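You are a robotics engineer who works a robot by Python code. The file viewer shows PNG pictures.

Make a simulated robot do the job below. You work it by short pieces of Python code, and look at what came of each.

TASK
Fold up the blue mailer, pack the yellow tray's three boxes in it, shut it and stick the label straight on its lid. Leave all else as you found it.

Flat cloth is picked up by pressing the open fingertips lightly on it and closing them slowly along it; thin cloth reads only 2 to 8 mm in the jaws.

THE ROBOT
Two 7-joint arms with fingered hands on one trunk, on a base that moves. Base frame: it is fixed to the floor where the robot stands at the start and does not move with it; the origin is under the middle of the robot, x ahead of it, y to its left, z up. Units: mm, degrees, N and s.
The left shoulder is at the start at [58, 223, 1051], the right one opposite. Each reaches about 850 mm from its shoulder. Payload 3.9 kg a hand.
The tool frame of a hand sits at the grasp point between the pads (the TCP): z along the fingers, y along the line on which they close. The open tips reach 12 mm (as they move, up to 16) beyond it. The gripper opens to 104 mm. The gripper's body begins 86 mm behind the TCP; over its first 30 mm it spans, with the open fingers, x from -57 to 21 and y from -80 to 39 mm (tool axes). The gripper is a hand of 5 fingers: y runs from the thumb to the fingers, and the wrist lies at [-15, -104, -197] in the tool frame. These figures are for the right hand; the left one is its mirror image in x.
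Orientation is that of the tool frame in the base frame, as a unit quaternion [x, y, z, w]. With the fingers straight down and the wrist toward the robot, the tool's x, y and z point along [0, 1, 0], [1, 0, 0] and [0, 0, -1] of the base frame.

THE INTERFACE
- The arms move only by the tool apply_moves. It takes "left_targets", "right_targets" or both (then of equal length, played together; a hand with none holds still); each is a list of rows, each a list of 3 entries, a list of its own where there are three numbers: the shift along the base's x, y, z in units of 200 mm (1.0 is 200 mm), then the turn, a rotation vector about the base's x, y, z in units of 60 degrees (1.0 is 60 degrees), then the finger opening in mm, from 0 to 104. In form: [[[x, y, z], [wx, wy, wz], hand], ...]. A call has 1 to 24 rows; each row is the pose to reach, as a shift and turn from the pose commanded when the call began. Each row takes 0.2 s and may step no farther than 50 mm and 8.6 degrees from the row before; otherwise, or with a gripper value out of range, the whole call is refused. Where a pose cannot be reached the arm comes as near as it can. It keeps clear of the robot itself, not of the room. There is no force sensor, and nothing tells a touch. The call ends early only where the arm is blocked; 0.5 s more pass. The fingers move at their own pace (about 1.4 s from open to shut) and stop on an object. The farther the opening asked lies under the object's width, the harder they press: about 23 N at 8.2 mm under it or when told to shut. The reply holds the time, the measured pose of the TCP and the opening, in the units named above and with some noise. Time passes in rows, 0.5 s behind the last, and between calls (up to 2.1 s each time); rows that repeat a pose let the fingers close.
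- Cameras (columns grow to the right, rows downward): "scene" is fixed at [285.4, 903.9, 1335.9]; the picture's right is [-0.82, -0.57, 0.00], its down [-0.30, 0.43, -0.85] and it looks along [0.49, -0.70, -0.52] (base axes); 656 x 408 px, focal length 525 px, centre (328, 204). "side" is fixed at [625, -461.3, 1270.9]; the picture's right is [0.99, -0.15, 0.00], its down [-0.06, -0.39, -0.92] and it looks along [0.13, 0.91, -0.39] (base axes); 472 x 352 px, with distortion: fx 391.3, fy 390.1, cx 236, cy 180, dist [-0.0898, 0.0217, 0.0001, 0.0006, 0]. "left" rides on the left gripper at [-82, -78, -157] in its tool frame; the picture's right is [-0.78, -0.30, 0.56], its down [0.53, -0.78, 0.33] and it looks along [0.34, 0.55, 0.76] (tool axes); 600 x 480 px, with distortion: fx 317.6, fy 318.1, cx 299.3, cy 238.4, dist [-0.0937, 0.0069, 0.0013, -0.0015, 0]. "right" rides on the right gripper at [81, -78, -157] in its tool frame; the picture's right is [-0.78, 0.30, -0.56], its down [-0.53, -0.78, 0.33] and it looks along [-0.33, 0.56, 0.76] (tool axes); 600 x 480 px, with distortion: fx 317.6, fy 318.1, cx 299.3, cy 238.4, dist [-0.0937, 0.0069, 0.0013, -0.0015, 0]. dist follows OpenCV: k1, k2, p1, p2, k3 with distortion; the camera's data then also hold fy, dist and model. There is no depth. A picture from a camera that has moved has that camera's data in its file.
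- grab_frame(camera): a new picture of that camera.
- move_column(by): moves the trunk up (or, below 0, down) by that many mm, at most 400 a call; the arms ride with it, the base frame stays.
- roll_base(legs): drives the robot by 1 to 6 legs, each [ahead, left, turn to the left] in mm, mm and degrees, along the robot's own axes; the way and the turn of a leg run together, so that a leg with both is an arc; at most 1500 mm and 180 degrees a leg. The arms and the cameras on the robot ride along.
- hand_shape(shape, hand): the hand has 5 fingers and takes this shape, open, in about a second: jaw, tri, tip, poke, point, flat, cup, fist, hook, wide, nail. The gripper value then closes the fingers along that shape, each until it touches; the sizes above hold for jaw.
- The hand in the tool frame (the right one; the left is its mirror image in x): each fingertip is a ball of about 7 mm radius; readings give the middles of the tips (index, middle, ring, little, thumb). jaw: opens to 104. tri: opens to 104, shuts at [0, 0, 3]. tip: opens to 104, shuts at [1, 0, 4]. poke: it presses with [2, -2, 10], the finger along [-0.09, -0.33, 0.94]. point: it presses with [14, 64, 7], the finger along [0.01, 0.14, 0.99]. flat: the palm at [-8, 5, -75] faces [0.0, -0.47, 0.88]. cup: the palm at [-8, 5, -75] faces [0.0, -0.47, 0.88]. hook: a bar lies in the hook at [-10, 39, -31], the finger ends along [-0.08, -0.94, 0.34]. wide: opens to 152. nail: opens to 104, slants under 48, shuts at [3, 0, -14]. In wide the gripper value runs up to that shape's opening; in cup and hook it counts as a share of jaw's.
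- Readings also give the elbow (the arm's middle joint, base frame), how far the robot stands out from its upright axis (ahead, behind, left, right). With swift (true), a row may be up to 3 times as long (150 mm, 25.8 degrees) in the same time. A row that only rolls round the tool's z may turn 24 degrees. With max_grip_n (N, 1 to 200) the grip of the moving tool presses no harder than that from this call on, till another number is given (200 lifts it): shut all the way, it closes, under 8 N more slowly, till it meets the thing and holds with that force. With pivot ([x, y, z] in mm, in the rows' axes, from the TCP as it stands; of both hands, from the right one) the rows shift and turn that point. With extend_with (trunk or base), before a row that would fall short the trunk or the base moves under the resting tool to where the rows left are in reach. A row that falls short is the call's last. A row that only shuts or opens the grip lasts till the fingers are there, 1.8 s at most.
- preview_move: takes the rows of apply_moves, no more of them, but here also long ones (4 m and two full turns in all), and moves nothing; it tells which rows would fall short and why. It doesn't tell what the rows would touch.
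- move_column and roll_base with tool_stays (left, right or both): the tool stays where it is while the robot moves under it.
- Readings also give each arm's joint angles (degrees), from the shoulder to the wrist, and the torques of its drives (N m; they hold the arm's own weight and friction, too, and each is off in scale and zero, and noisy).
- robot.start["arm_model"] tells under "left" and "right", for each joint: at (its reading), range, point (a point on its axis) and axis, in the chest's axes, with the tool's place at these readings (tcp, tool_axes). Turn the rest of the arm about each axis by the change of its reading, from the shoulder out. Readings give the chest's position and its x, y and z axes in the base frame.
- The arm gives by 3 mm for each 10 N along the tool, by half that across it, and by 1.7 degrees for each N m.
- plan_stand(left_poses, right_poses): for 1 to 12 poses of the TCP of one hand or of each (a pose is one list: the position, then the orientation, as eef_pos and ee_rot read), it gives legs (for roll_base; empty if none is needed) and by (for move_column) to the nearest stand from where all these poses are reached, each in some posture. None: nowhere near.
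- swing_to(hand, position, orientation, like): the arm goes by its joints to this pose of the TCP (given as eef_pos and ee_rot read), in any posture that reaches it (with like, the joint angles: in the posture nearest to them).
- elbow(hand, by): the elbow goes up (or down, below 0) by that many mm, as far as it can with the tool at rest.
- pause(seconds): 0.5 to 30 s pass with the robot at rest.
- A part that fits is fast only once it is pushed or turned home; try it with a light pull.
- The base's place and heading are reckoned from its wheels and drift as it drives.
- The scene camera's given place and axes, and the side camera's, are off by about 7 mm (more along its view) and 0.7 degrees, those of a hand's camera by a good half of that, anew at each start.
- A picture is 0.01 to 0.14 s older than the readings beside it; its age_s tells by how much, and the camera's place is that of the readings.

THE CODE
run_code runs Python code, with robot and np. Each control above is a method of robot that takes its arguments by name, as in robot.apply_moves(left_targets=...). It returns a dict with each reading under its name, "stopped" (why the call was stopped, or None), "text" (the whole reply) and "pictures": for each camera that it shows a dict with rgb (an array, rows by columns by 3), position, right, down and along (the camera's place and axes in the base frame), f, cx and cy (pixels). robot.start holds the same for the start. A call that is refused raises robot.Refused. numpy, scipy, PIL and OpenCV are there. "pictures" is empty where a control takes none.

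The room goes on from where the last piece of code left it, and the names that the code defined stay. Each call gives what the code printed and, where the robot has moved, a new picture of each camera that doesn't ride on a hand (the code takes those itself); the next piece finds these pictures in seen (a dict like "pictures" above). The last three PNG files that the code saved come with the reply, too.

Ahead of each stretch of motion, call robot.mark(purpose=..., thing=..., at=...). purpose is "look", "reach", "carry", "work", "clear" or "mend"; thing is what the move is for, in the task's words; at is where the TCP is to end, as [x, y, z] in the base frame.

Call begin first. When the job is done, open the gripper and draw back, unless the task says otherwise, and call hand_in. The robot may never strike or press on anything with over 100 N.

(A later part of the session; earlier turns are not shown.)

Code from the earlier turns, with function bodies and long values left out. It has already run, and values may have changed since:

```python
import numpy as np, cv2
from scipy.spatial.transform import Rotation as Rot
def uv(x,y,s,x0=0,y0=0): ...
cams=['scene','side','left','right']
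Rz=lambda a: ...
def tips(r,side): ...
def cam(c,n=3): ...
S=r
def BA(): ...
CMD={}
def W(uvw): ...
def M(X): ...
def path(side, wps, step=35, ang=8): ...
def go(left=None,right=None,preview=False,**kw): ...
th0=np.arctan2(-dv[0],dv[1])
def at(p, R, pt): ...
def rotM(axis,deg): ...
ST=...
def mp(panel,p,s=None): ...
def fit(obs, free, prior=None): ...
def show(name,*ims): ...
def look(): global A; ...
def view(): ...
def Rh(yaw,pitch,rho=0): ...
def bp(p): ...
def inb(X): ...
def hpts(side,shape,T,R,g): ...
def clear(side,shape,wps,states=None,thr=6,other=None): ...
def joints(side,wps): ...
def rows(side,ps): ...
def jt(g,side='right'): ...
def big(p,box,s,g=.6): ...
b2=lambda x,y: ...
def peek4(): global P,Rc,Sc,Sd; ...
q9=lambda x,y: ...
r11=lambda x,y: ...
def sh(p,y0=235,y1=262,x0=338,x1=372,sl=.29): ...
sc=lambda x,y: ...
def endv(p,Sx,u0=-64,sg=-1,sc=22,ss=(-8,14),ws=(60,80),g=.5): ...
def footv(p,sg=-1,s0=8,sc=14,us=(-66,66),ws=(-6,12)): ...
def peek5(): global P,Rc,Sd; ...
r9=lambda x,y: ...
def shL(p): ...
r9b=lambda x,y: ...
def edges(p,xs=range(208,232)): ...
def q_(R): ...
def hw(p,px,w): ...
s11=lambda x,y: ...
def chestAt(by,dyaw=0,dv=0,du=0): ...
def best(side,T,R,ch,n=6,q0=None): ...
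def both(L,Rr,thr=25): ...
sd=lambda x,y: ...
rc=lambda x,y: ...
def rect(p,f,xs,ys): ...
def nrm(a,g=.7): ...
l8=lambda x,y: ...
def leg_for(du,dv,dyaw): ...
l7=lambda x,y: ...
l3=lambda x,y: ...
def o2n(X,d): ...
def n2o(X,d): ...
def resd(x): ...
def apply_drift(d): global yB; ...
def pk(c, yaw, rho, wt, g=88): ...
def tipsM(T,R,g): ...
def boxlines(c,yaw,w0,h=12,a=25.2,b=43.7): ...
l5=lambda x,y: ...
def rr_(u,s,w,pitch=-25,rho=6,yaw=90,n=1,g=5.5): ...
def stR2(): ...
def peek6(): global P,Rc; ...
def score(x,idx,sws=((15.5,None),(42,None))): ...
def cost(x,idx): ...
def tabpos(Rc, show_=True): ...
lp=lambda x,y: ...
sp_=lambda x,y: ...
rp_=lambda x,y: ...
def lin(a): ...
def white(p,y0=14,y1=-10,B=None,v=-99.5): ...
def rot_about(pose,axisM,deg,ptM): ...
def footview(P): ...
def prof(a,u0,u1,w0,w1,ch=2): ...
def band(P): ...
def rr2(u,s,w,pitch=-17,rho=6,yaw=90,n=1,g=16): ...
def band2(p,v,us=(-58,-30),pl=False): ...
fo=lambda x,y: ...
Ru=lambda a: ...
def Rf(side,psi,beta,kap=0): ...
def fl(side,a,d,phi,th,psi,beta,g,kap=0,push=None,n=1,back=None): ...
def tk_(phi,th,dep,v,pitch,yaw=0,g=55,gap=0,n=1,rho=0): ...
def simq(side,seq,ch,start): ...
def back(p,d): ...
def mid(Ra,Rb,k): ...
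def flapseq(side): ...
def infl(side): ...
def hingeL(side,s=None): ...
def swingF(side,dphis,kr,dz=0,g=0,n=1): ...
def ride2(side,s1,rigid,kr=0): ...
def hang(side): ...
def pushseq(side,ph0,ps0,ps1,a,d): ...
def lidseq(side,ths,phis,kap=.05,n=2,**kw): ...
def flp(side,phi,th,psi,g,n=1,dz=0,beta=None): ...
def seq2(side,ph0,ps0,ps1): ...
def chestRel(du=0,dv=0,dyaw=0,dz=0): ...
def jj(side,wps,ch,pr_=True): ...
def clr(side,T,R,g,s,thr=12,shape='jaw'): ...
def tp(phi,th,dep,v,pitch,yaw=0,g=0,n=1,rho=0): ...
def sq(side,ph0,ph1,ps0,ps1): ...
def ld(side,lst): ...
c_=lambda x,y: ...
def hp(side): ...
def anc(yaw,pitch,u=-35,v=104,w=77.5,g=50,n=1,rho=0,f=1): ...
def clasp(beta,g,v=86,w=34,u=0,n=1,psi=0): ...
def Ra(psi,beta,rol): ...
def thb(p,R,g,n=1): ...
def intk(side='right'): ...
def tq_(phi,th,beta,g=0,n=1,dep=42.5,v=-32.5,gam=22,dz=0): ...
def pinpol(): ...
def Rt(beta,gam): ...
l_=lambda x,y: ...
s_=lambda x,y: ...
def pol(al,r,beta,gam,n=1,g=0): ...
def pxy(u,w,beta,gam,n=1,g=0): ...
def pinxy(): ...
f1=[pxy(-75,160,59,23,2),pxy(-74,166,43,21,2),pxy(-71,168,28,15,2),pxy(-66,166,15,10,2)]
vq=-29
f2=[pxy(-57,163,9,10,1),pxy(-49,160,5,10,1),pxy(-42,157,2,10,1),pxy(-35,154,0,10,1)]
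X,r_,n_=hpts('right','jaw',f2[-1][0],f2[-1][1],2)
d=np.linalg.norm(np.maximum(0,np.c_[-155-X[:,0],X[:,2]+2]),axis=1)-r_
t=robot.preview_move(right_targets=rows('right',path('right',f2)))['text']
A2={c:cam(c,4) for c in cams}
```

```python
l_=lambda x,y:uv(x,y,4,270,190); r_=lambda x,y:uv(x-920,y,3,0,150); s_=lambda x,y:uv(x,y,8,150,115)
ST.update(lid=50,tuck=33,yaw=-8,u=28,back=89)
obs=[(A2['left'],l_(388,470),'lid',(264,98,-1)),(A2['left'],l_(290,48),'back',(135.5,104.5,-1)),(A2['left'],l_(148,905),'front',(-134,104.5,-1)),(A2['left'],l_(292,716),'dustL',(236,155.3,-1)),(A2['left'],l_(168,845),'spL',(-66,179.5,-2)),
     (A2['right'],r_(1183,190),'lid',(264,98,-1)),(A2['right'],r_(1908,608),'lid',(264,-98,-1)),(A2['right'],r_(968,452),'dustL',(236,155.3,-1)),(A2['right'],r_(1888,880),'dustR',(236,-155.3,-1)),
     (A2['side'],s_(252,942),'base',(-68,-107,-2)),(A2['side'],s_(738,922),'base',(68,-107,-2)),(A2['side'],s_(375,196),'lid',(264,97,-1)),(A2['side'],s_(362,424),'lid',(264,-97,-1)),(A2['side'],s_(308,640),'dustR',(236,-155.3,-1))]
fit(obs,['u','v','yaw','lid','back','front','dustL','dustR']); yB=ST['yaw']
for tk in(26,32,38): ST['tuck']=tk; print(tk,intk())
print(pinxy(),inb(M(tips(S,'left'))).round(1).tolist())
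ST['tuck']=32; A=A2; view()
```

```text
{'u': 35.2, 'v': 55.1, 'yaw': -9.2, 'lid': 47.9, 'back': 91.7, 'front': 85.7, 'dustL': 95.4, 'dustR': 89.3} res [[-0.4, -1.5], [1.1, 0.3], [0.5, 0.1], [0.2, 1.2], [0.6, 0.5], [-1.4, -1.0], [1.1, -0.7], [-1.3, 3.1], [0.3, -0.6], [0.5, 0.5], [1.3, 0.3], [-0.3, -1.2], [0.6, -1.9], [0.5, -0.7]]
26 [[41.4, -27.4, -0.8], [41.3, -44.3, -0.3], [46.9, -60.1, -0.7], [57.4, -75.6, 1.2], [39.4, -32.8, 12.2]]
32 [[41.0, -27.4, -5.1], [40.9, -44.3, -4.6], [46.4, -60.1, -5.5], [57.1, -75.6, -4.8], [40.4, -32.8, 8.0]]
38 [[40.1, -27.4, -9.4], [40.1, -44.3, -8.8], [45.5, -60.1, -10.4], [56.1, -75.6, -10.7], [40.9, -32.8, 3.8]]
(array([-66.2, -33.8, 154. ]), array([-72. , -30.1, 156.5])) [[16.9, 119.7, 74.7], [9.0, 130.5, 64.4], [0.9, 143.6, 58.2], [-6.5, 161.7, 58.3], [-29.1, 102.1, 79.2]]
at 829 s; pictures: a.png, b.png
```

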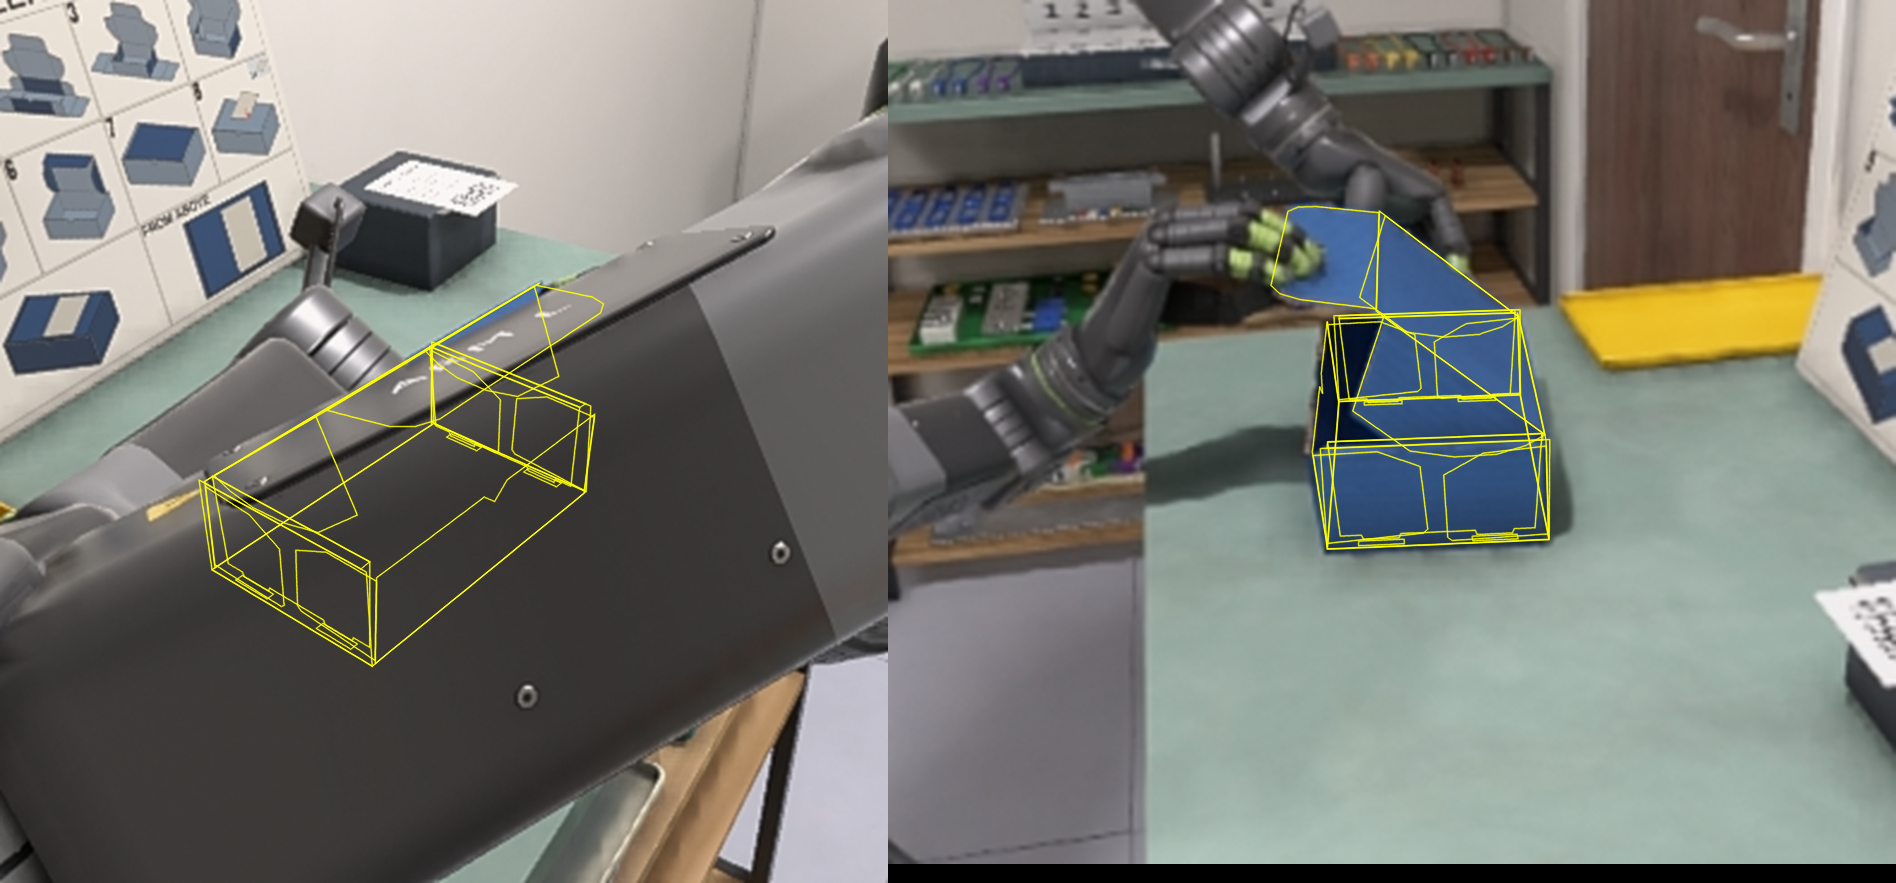

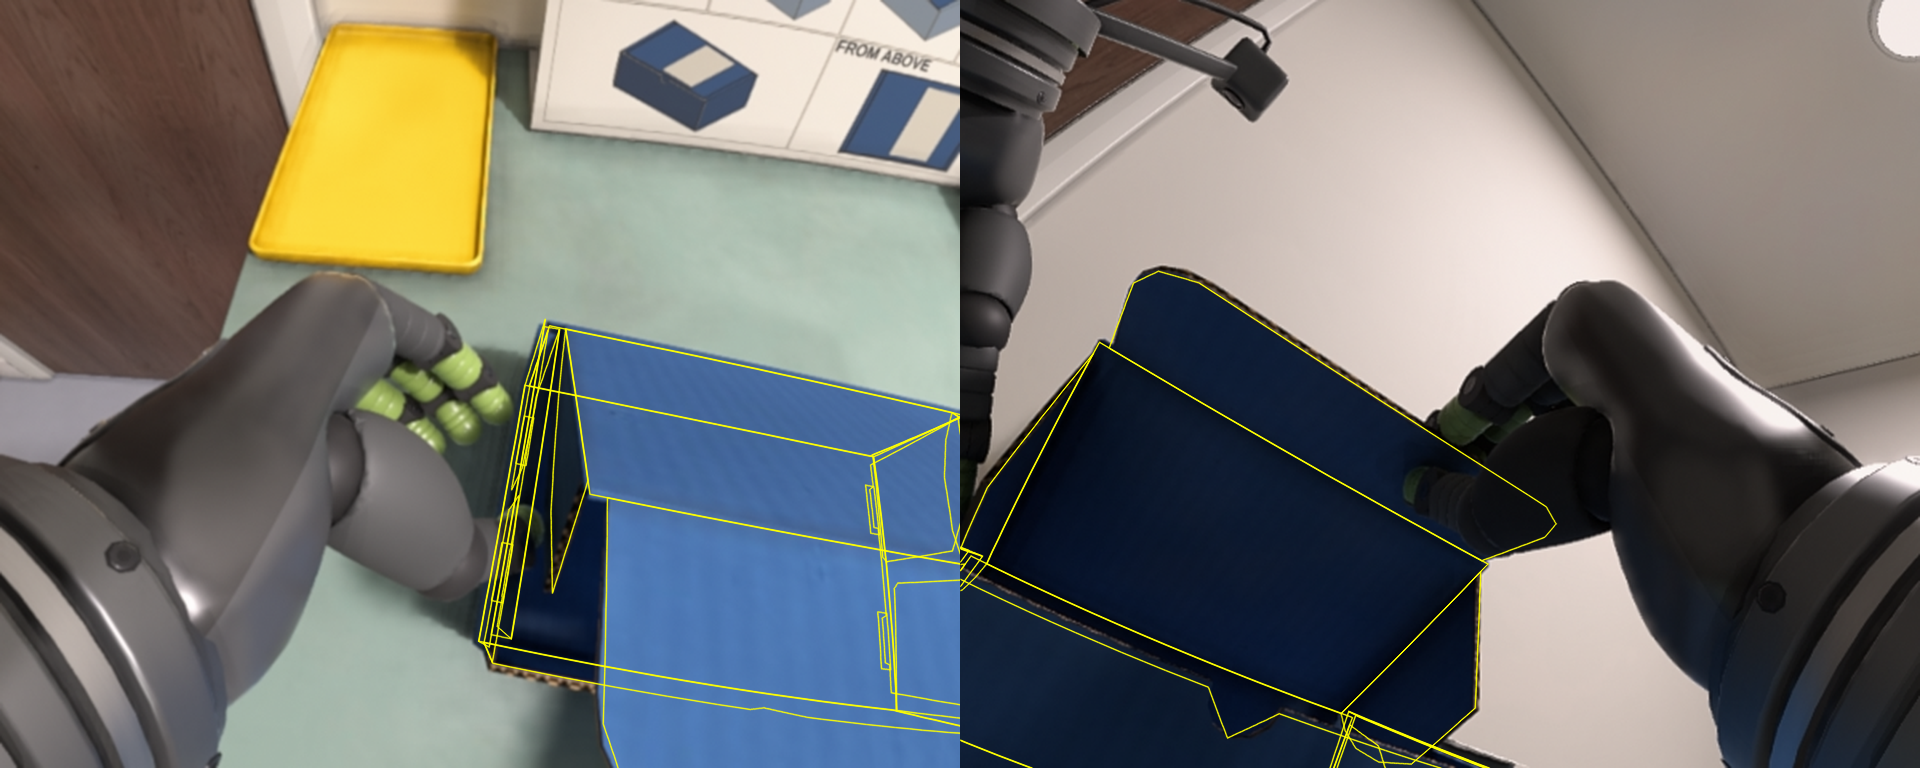

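```python
def bs(du=0,dw=0,g=120,n=1,vi=-62,lean=8,yaw=-90,w=54,dv=0):
    # index side against the back wall's outer face
    R=Rz(th0)@Rz(np.radians(yB))@rotM([0,1,0],lean)@Rz(th0).T@Rh(yaw,0)
    return at(bp([70+7.5+du,vi+dv,w+dw]),R,jt(120,'left')[0]),R,g,n
for yw in(-90,-87,-93):
    b_=bs(yaw=yw); print(yw,inb(b_[0]+jt(120,'left')@(Rz(th0).T@b_[1]).T).round(1).tolist())
b_=bs(yaw=-87); print((Rz(th0+np.radians(yB)).T@b_[1]).round(2),np.degrees(Rot.from_matrix(b_[1]@CMD['left'][1].T).magnitude()))
for th in(30,49): print(clr('left',b_[0],b_[1],120,dict(ST,lid=th,back=90,tuck=60),30))
print(best('left',b_[0],b_[1],chestRel()))
```

```text
-90 [[77.5, -62.0, 54.0], [94.5, -62.2, 50.5], [111.0, -62.8, 51.8], [129.7, -59.0, 68.7], [84.1, 72.4, 53.8]]
-87 [[77.5, -62.0, 54.0], [94.5, -61.3, 50.5], [111.0, -61.1, 51.8], [129.5, -56.4, 68.7], [77.1, 72.5, 54.8]]
-93 [[77.5, -62.0, 54.0], [94.5, -63.1, 50.5], [110.9, -64.6, 51.8], [129.8, -61.6, 68.7], [91.0, 71.9, 52.9]]
[[ 0.99  0.05 -0.14]
 [ 0.05 -1.    0.  ]
 [-0.14 -0.01 -0.99]] 119.7804408052301
{'back': (-0.4, 't2'), 'lid': (0.8, 't2'), 'tuck': (28.2, 'cam'), 'earLB': (25.7, 't2'), 'outL': (28.1, 't2'), 'spL': (24.5, 't2'), 'inL': (21.4, 't2'), 'dustL': (20.5, 't2')}
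{'back': (-0.4, 't2'), 'lid': (1.0, 't2'), 'earLB': (25.7, 't2'), 'outL': (28.1, 't2'), 'spL': (24.5, 't2'), 'inL': (21.4, 't2'), 'dustL': (20.4, 't2')}
(np.float64(0.0), [56, 39, -56, 63, 97, -72, -57], [-63.0, 340.0, 271.0])
at 829 s; pictures: none, as the robot has not moved
```

```python
Rl0=CMD['left'][1]; print(inb(M(CMD['left'][0])).round())
b_=bs(yaw=-87,du=1); b1_=bs(yaw=-87,du=14,dw=18,n=5)
L=[thb([-29,112,94],Rl0,36,1),(bp([50,130,112]),mid(Rl0,b_[1],.25),55,4),(bp([104,70,104]),mid(Rl0,b_[1],.67),95,6),b1_]
oth=hp('right')
clear('left','jaw',L+[b_],thr=16,other=oth); go(left=L+[b_],preview=True); joints('left',L)
```

```text
[[ -8. 112.  71.]]
0 wp 0 {'earLF': (8.2, 't2'), 'earLB': (15.8, 'i2'), 'outL': (3.6, 't2'), 'spL': (1.2, 't2'), 'inL': (2.7, 't2'), 'dustL': (1.5, 't2')}
1 wp 1 {'dustL': (10.0, 't2')}
2 wp 1 {'dustL': (12.4, 't2')}
3 wp 1 {'dustL': (15.5, 't2')}
4 wp 1 {}
5 wp 2 {}
6 wp 2 {'dustL': (14.7, 't2'), 'lid': (15.5, 't2')}
7 wp 2 {'lid': (13.5, 't2'), 'dustL': (12.9, 't2')}
8 wp 2 {'lid': (13.0, 't2'), 'dustL': (12.7, 't2')}
9 wp 2 {'lid': (13.5, 't2'), 'dustL': (13.4, 't2')}
10 wp 2 {'lid': (16.0, 't2')}
11 wp 3 {'lid': (13.0, 't2'), 'dustL': (13.7, 't2'), 'outL': (14.9, 't2'), 'spL': (14.2, 't2'), 'inL': (15.6, 't2')}
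12 wp 3 {'back': (11.1, 't2'), 'lid': (9.4, 't2'), 'outL': (12.0, 't2'), 'spL': (9.8, 't2'), 'inL': (10.6, 't2'), 'dustL': (10.5, 't2')}
13 wp 3 {'back': (9.1, 't2'), 'lid': (8.8, 't2'), 'outL': (12.4, 't2'), 'spL': (9.7, 't2'), 'inL': (10.2, 't2'), 'dustL': (10.3, 't2')}
14 wp 3 {'back': (9.3, 't2'), 'lid': (9.1, 't2'), 'spL': (13.8, 't2'), 'inL': (13.6, 't2'), 'dustL': (12.8, 't2')}
15 wp 3 {'back': (12.4, 't2'), 'lid': (12.5, 't2')}
16 wp 4 {'back': (2.2, 't2'), 'lid': (3.9, 't2')}
17 rows: every row is in reach
left fingertips at the last pose, as now bent (base frame): [[771.0, 355.0, 873.0], [787.0, 355.0, 870.0], [804.0, 354.0, 872.0], [821.0, 352.0, 881.0], [779.0, 404.0, 873.0]]
0 [-5, 73, -17, 126, 30, -54, 113] 0.0 [-203.  541.  305.]
1 [-7, 67, -9, 122, 37, -52, 94] 0.0 [-213.  536.  280.]
2 [-3, 69, -11, 118, 45, -47, 82] 0.0 [-203.  534.  287.]
3 [4, 72, -17, 113, 54, -43, 71] 0.0 [-189.  532.  302.]
4 [11, 72, -23, 108, 64, -40, 56] 0.0 [-177.  527.  308.]
5 [18, 69, -26, 103, 72, -42, 40] 0.0 [-166.  514.  296.]
6 [22, 65, -27, 99, 78, -46, 25] 0.0 [-156.  498.  281.]
7 [26, 60, -27, 93, 82, -51, 12] 0.0 [-144.  477.  265.]
8 [31, 56, -27, 88, 84, -57, 0] 0.0 [-131.  455.  254.]
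9 [36, 52, -29, 82, 87, -61, -11] 0.0 [-116.  432.  251.]
10 [42, 49, -33, 76, 89, -66, -21] 0.0 [-100.  410.  254.]
11 [45, 47, -37, 73, 90, -68, -29] 0.0 [-91. 395. 256.]
12 [49, 45, -40, 70, 92, -70, -36] 0.0 [-82. 380. 260.]
13 [52, 42, -45, 66, 93, -72, -43] 0.0 [-73. 363. 264.]
14 [55, 40, -49, 63, 94, -74, -50] 0.0 [-65. 345. 269.]
15 [58, 37, -53, 60, 95, -76, -57] 0.0 [-58. 327. 274.]
at 829 s; pictures: scene, side
```

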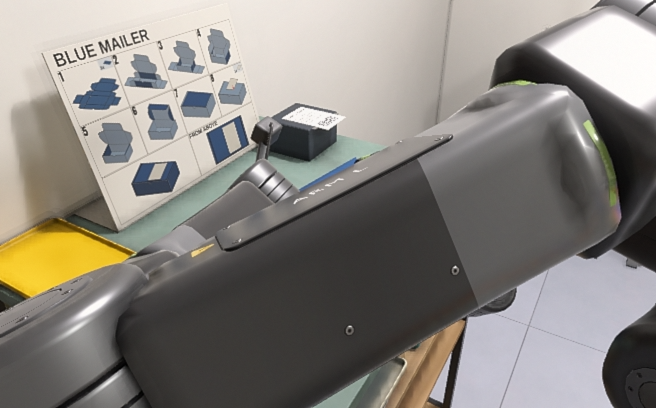

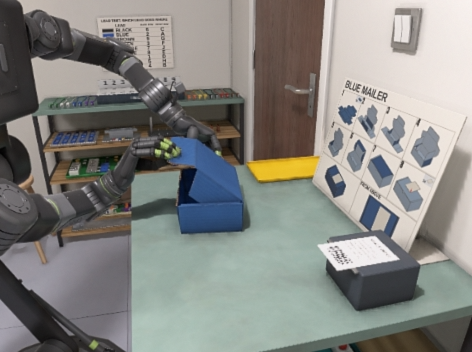

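```python
vq=-32
print(np.degrees(Rot.from_matrix(Rt(0,0)@CMD['right'][1].T).magnitude()))
b1_=bs(yaw=-87,du=20,dw=14,n=5)
L=[(None,None,None,1),thb([-29,114,96],Rl0,36,1),(bp([52,134,116]),mid(Rl0,b_[1],.25),55,4),(bp([110,72,108]),mid(Rl0,b_[1],.67),95,6),b1_]
robot.mark(purpose='mend',thing='blue mailer (backstop behind its back wall)',at=[float(x) for x in W(b_[0])])
r=go(left=L,right=[pxy(-74,157,6,0,1)]); look(); print(pinxy())
```

```text
0.05159946925561521
left tcp [135.17  45.03  67.11] err [0.44 1.46 0.2 ] 0.3deg g 113.6 q [ 58.  36. -53.  58.  95. -76. -58.] tq [18.19, 3.62, 6.1, 3.35, 0.78, 0.53, -0.17]
   tips [[122.4, -16.8, 66.1], [138.4, -22.4, 65.8], [156.4, -25.9, 68.0], [174.6, -23.6, 84.6], [143.1, 112.4, 70.2]]
right tcp [-48.1   35.6  161.21] err [-2.53 -0.09  0.91] 0.5deg g 0.0 q [  43.    2. -107.   88.  -80.  -91.  105.] tq [9.64, -3.21, 3.96, 5.61, -0.91, 0.03, 0.32]
   tips [[-42.1, 41.0, 164.8], [-45.6, 24.3, 164.2], [-51.6, 8.8, 165.7], [-67.3, -4.3, 168.3], [-46.4, 36.0, 151.9]]
  >> left joints allow a turn about the tool's z of: [30.0, -190.0]
  >> right joints allow a turn about the tool's z of: [50.0, -160.0]
(array([-74., -32., 157.]), array([-75.8, -29. , 158.4]))
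at 836 s; pictures: scene, side, a.png, b.png
```

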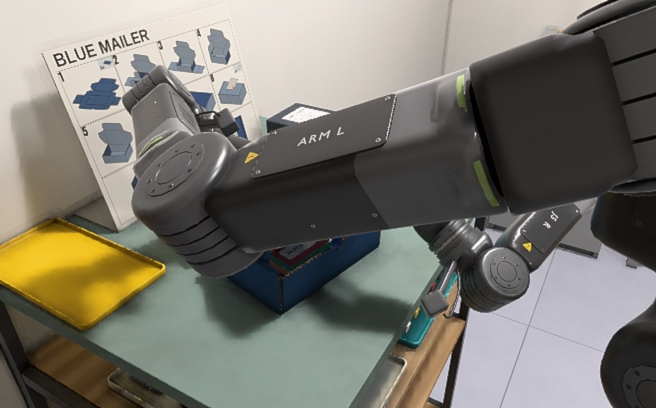

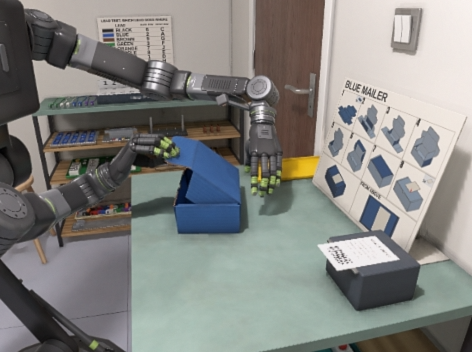

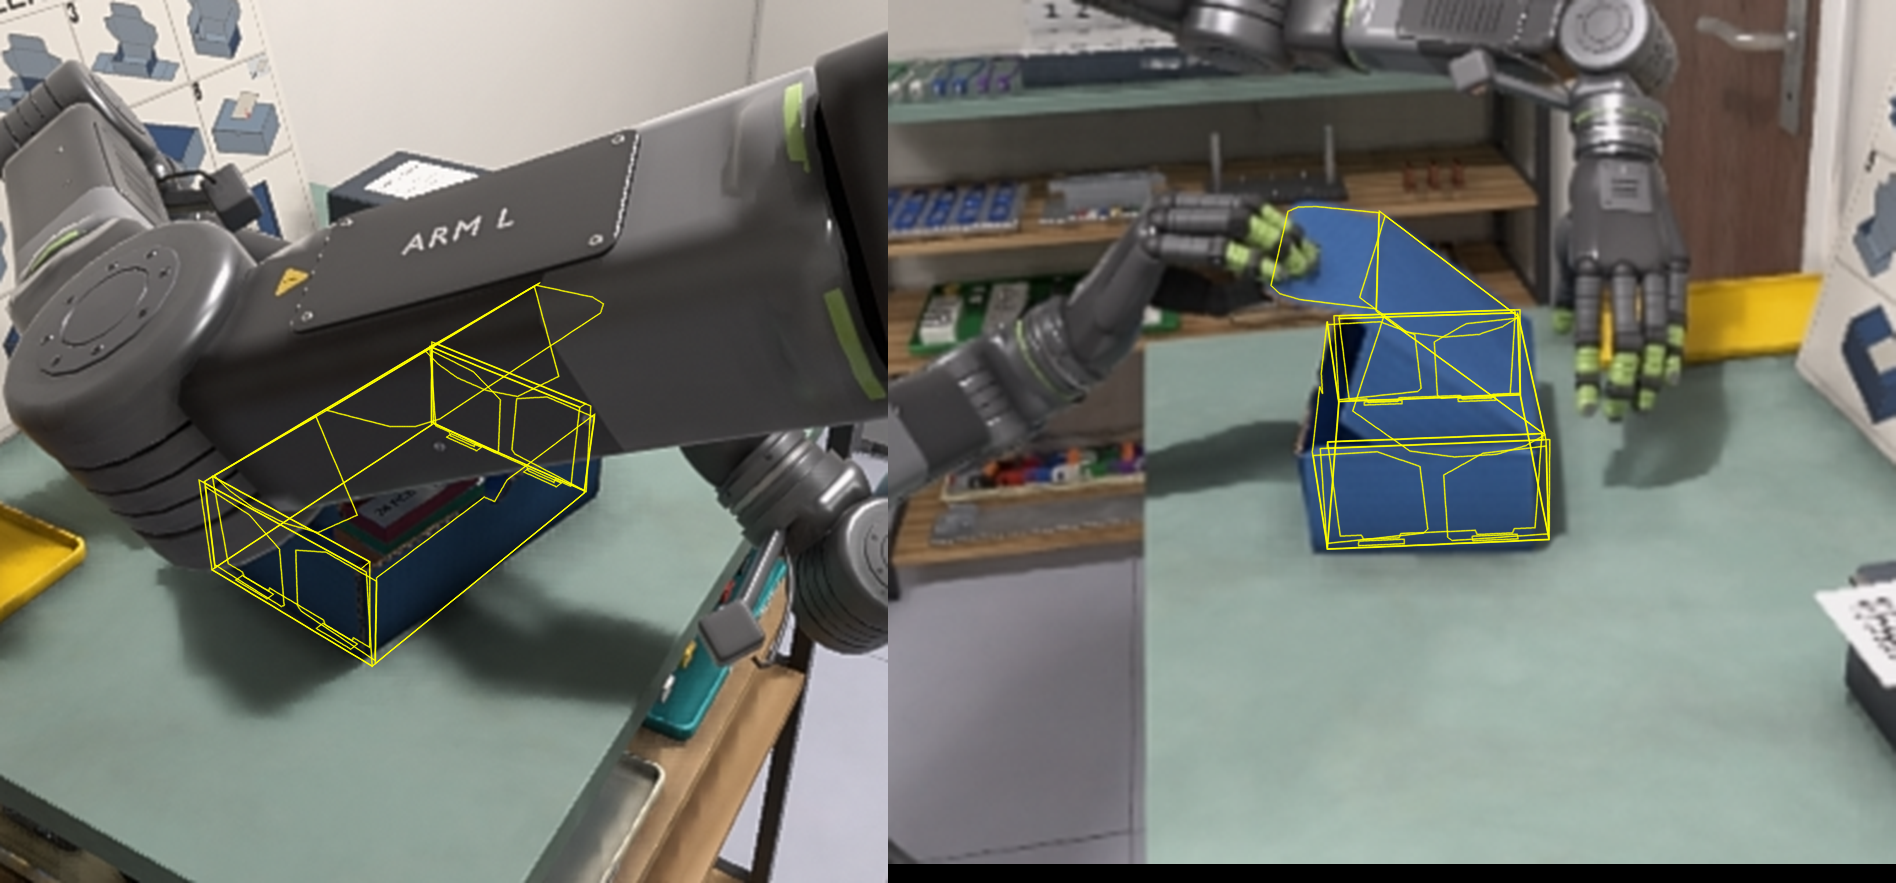

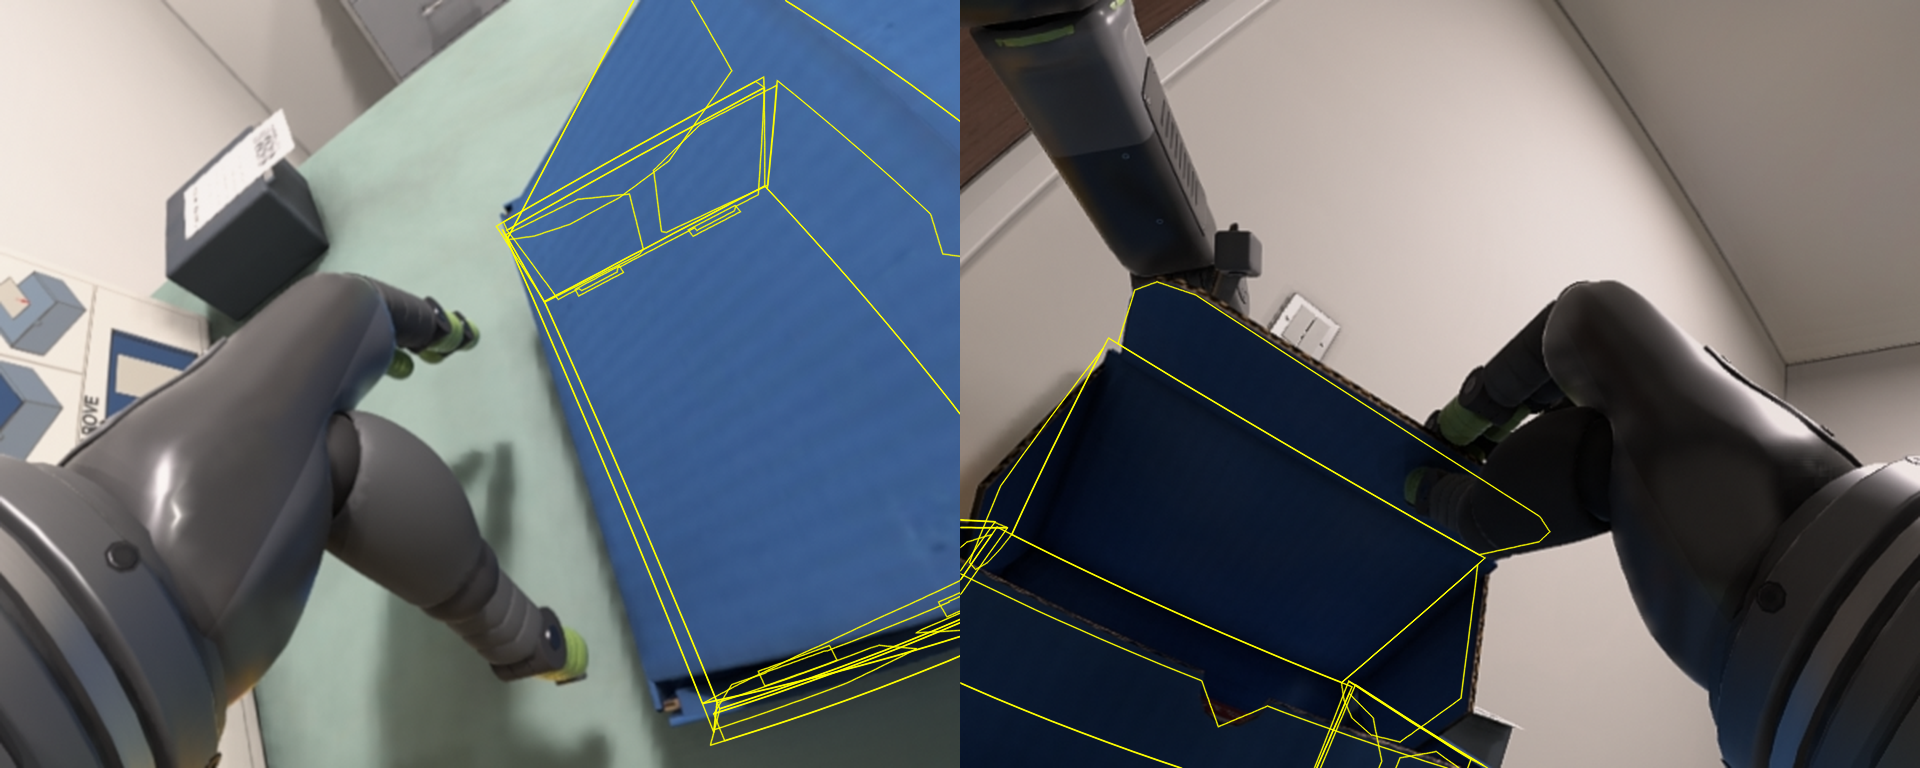

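```python
A2={c:cam(c,4) for c in cams}
show('a.png',big(A2['side'],(150,115,290,245),7,0.6),big(A2['scene'],(230,220,400,330),6,0.6))
show('b.png',big(A2['left'],(280,90,400,210),6,0.5),big(A2['left'],(350,360,470,480),6,0.5))
```

```text
at 841 s; pictures: a.png, b.png
```

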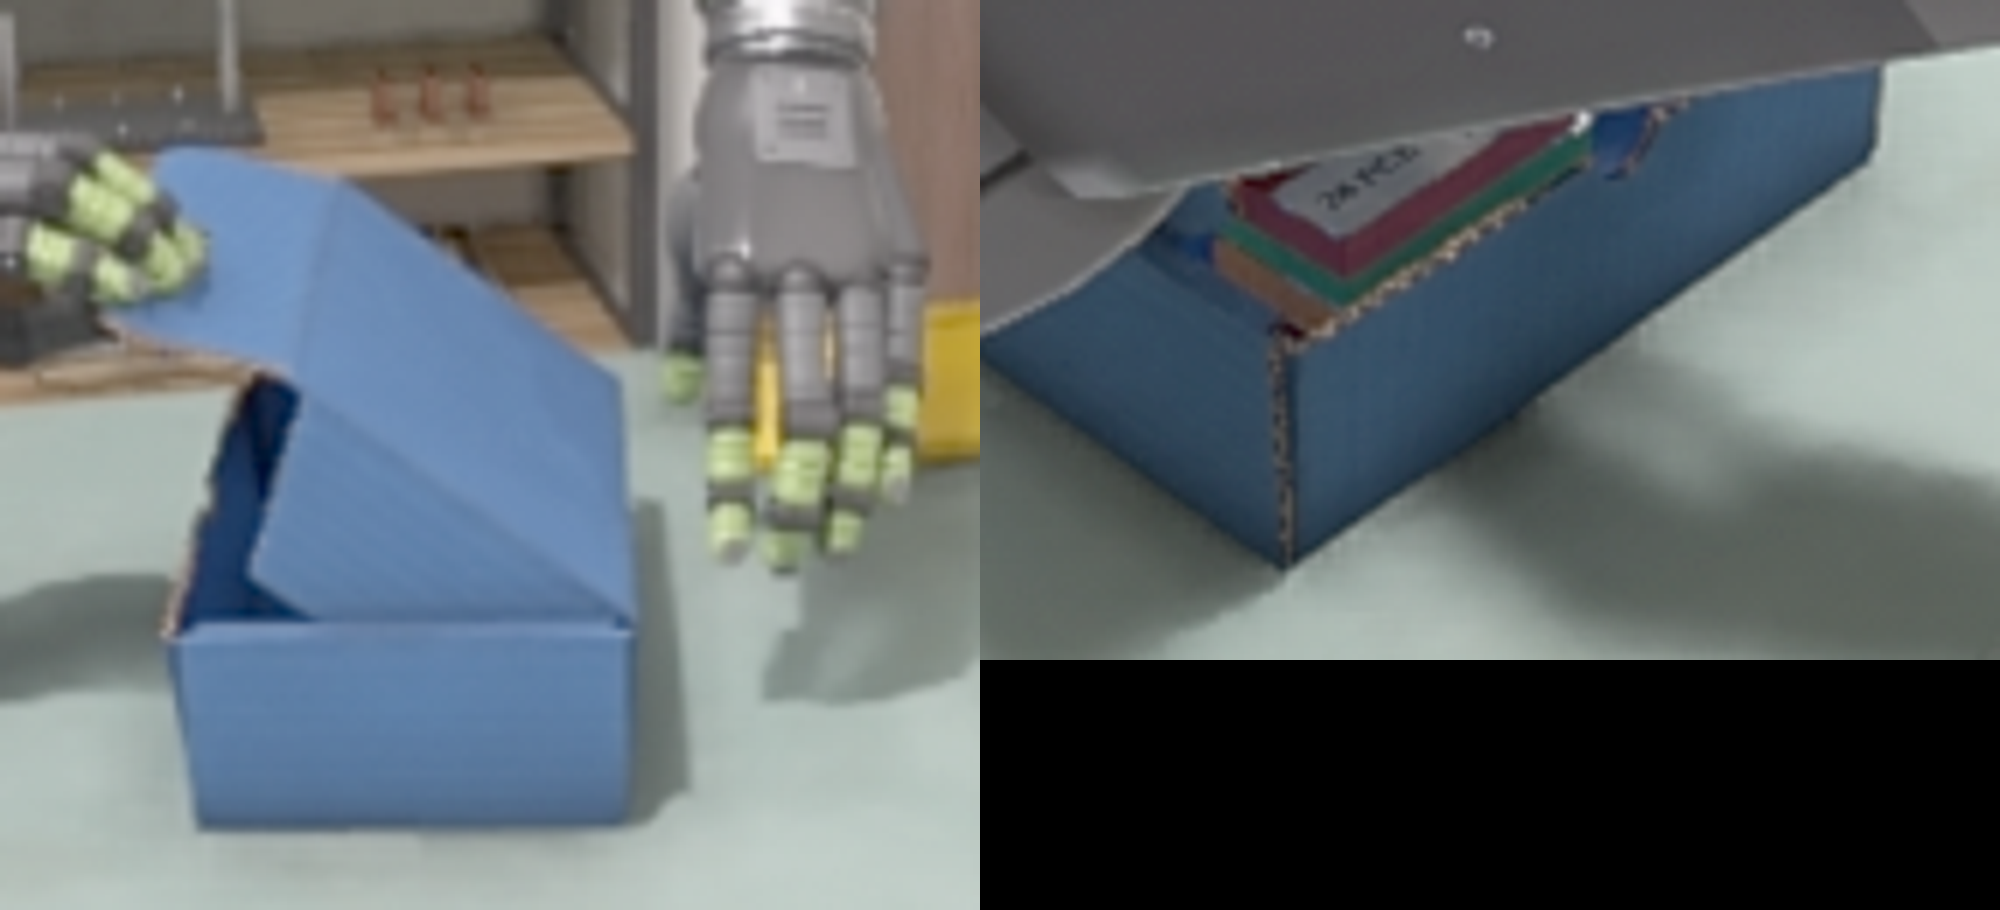

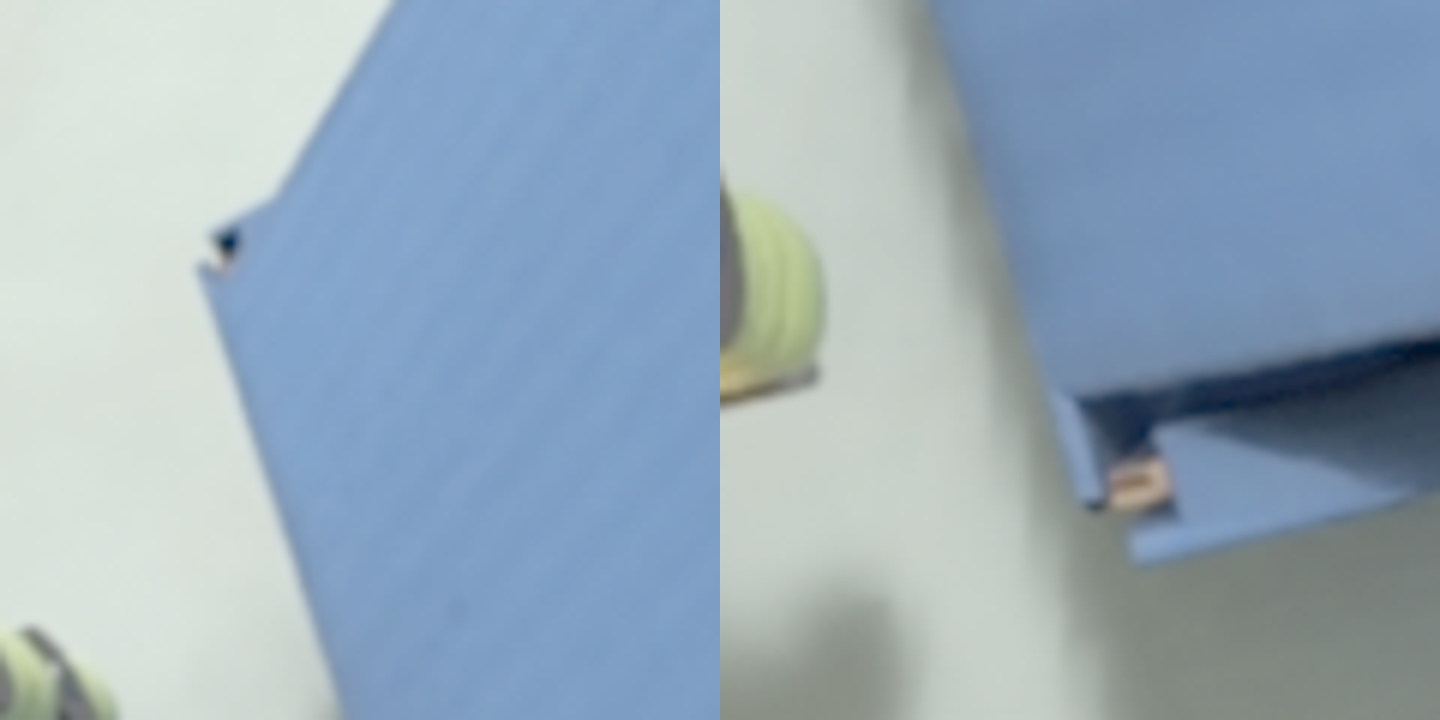

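```python
s_=lambda x,y:uv(x,y,7,150,115); c_=lambda x,y:uv(x-980,y,6,230,220)
ST.update(yaw=-12,back=89)
obs=[(A2['left'],uv(200,265,6,280,90),'back',(135.5,-104.5,-2)),(A2['left'],uv(1088-720,508,6,350,360),'back',(135.5,104.5,-2)),(A2['left'],uv(1165-720,475,6,350,360),'spL',(66,179.5,-2)),
     (A2['side'],s_(198,826),'base',(-68,-107,-2)),(A2['side'],s_(630,822),'base',(68,-107,-2)),(A2['side'],s_(340,182),'lid',(264,97,-1)),(A2['side'],s_(298,375),'lid',(264,-97,-1)),(A2['side'],s_(250,570),'dustR',(236,-155.3,-1)),
     (A2['scene'],c_(1288,568),'base',(-69,106,-2)),(A2['scene'],c_(1872,158),'base',(-69,-105,-2)),(A2['scene'],c_(1293,345),'front',(-134,104.5,-1)),
     (A['right'],b2(1107,352),'lid',(264,98,-1)),(A['right'],b2(1496,566),'lid',(264,-98,-1))]
fit(obs,['u','v','yaw','lid','back','front','dustR']); yB=ST['yaw']; ST['dustL']=89
for tk in(24,28,32): ST['tuck']=tk; print(tk,intk())
print(pinxy(),inb(M(tips(S,'left'))).round(1).tolist(),S['left_fingertips'])
print(inb(mp('back',(135.5,0,-2))),inb(mp('back',(122,0,-2))))
```

```text
{'u': 33.4, 'v': 51.0, 'yaw': -13.1, 'lid': 53.7, 'back': 88.1, 'front': 88.6, 'dustR': 88.7} res [[0.1, 0.5], [0.5, -1.5], [-0.5, 0.0], [-0.1, 0.2], [0.0, 0.3], [0.7, -1.0], [0.0, -0.3], [1.3, 0.2], [1.2, 1.8], [-0.9, 2.3], [-0.4, 0.6], [-0.3, -0.2], [-1.0, 0.5]]
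24 [[43.7, -26.9, -6.5], [43.2, -44.0, -6.0], [45.8, -60.5, -6.9], [58.4, -76.7, -6.4], [43.5, -32.8, 6.8]]
28 [[43.1, -26.9, -9.5], [42.6, -44.0, -9.0], [45.2, -60.5, -10.1], [57.8, -76.7, -10.4], [43.8, -32.8, 3.8]]
32 [[42.3, -26.9, -12.5], [41.8, -44.0, -11.9], [44.3, -60.5, -13.2], [56.8, -76.7, -14.4], [43.9, -32.8, 0.7]]
(array([-70.8, -32.7, 157. ]), array([-72.8, -29.8, 158.4])) [[102.1, -45.9, 66.1], [118.8, -47.7, 65.8], [137.2, -47.1, 68.0], [154.4, -40.7, 84.6], [92.9, 84.7, 70.2]] [[-6.0, 62.8, 1.4], [10.3, 66.7, -0.7], [28.1, 68.3, -5.6], [43.4, 63.9, -24.5], [0.4, -67.9, -2.6]]
[[72.26  0.   67.4 ]] [[71.81  0.   53.9 ]]
at 841 s; pictures: none, as the robot has not moved
```

```python
ST['tuck']=24; vq=-32.5
b_=bs(yaw=-87,du=1.5,g=120,n=2); 
gam=3.9; print(np.degrees(Rot.from_matrix(Rt(6,gam)@CMD['right'][1].T).magnitude()))
f2=[pxy(-63,156,3,gam,1),pxy(-55,155,0,gam,1),pxy(-47,153,-1,gam,1),pxy(-39,149,-2,gam,1)]
X,r_,n_=hpts('right','jaw',f2[-1][0],f2[-1][1],2); d=np.linalg.norm(np.maximum(0,np.c_[-155-X[:,0],X[:,2]+2]),axis=1)-r_; print('table',d.min().round(),n_[d.argmin()])
r=go(left=[b_]); print(inb(M(tips(S,'left'))).round(1).tolist())
t=robot.preview_move(right_targets=rows('right',path('right',f2)))['text']; print(t)
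if 'every row' in t and d.min()>15:
    robot.mark(purpose='work',thing='blue mailer (tuck flap)',at=[float(x) for x in W(f2[-1][0])])
    r=go(right=f2,max_grip_n=7); print(pinxy()); ST.update(lid=39,tuck=78); look(); print(intk(),inb(M(tips(S,'left'))).round(1).tolist())
```

```text
0.41268751193004516
table 16.0 wrist
left tcp [112.78  36.71  52.51] err [-1.11 -0.21 -0.4 ] 0.4deg g 113.5 q [ 56.  36. -53.  62.  94. -76. -59.] tq [18.35, 3.62, 5.95, 3.34, 0.86, 0.46, -0.2]
   tips [[95.8, -25.1, 51.6], [111.3, -30.8, 51.0], [129.1, -35.5, 53.3], [147.4, -34.5, 69.8], [125.3, 103.4, 55.8]]
right tcp [-47.63  35.26 161.01] err [-2.06 -0.43  0.71] 0.5deg g 0.0 q [  43.    2. -107.   88.  -80.  -91.  105.] tq [9.91, -3.63, 3.76, 5.44, -0.99, -0.2, 0.08]
   tips [[-42.2, 40.2, 164.6], [-45.2, 23.9, 164.0], [-51.2, 8.4, 165.5], [-65.8, -5.4, 168.9], [-46.0, 35.6, 151.7]]
  >> left joints allow a turn about the tool's z of: [40.0, -200.0]
[[78.0, -60.0, 51.6], [94.4, -62.0, 51.0], [112.8, -62.6, 53.3], [130.4, -57.5, 69.8], [77.6, 71.8, 55.8]]
every row is in reach
right fingertips at the last pose, as now bent (base frame): [[653.0, 357.0, 979.0], [652.0, 340.0, 979.0], [646.0, 324.0, 980.0], [632.0, 310.0, 979.0], [652.0, 352.0, 966.0]]
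left tcp [115.63  38.37  53.21] err [1.74 1.45 0.3 ] 0.8deg g 124.0 q [ 56.  36. -53.  61.  94. -76. -59.] tq [17.27, 1.44, 5.28, 5.16, 2.03, -0.53, 0.03]
   tips [[99.5, -29.3, 57.3], [114.6, -29.1, 51.3], [132.4, -33.8, 53.6], [150.6, -32.7, 70.3], [128.3, 102.8, 57.3]]
right tcp [-17.49  28.57 156.11] err [-2.5  -0.16  4.22] 0.4deg g 0.0 q [  43.   -2. -106.   74.  -87.  -92.  116.] tq [9.93, -2.13, 3.54, 2.38, 0.93, 0.81, 0.13]
   tips [[-12.1, 34.5, 161.0], [-15.2, 17.2, 161.6], [-21.8, 0.6, 161.4], [-36.6, -12.0, 161.9], [-14.4, 28.8, 147.1]]
  >> right joints allow a turn about the tool's z of: [30.0, -230.0]
(array([-39. , -32.5, 149. ]), array([-41.1, -29.5, 154.1]))
[[34.0, -26.4, -5.0], [32.9, -44.0, -5.2], [35.4, -61.6, -6.2], [45.7, -77.3, -11.5], [40.8, -32.5, 7.1]] [[82.6, -63.2, 57.3], [97.2, -59.6, 51.3], [115.6, -60.2, 53.6], [133.1, -55.0, 70.3], [80.7, 71.9, 57.3]]
at 846 s; pictures: scene, side, a.png, b.png
```

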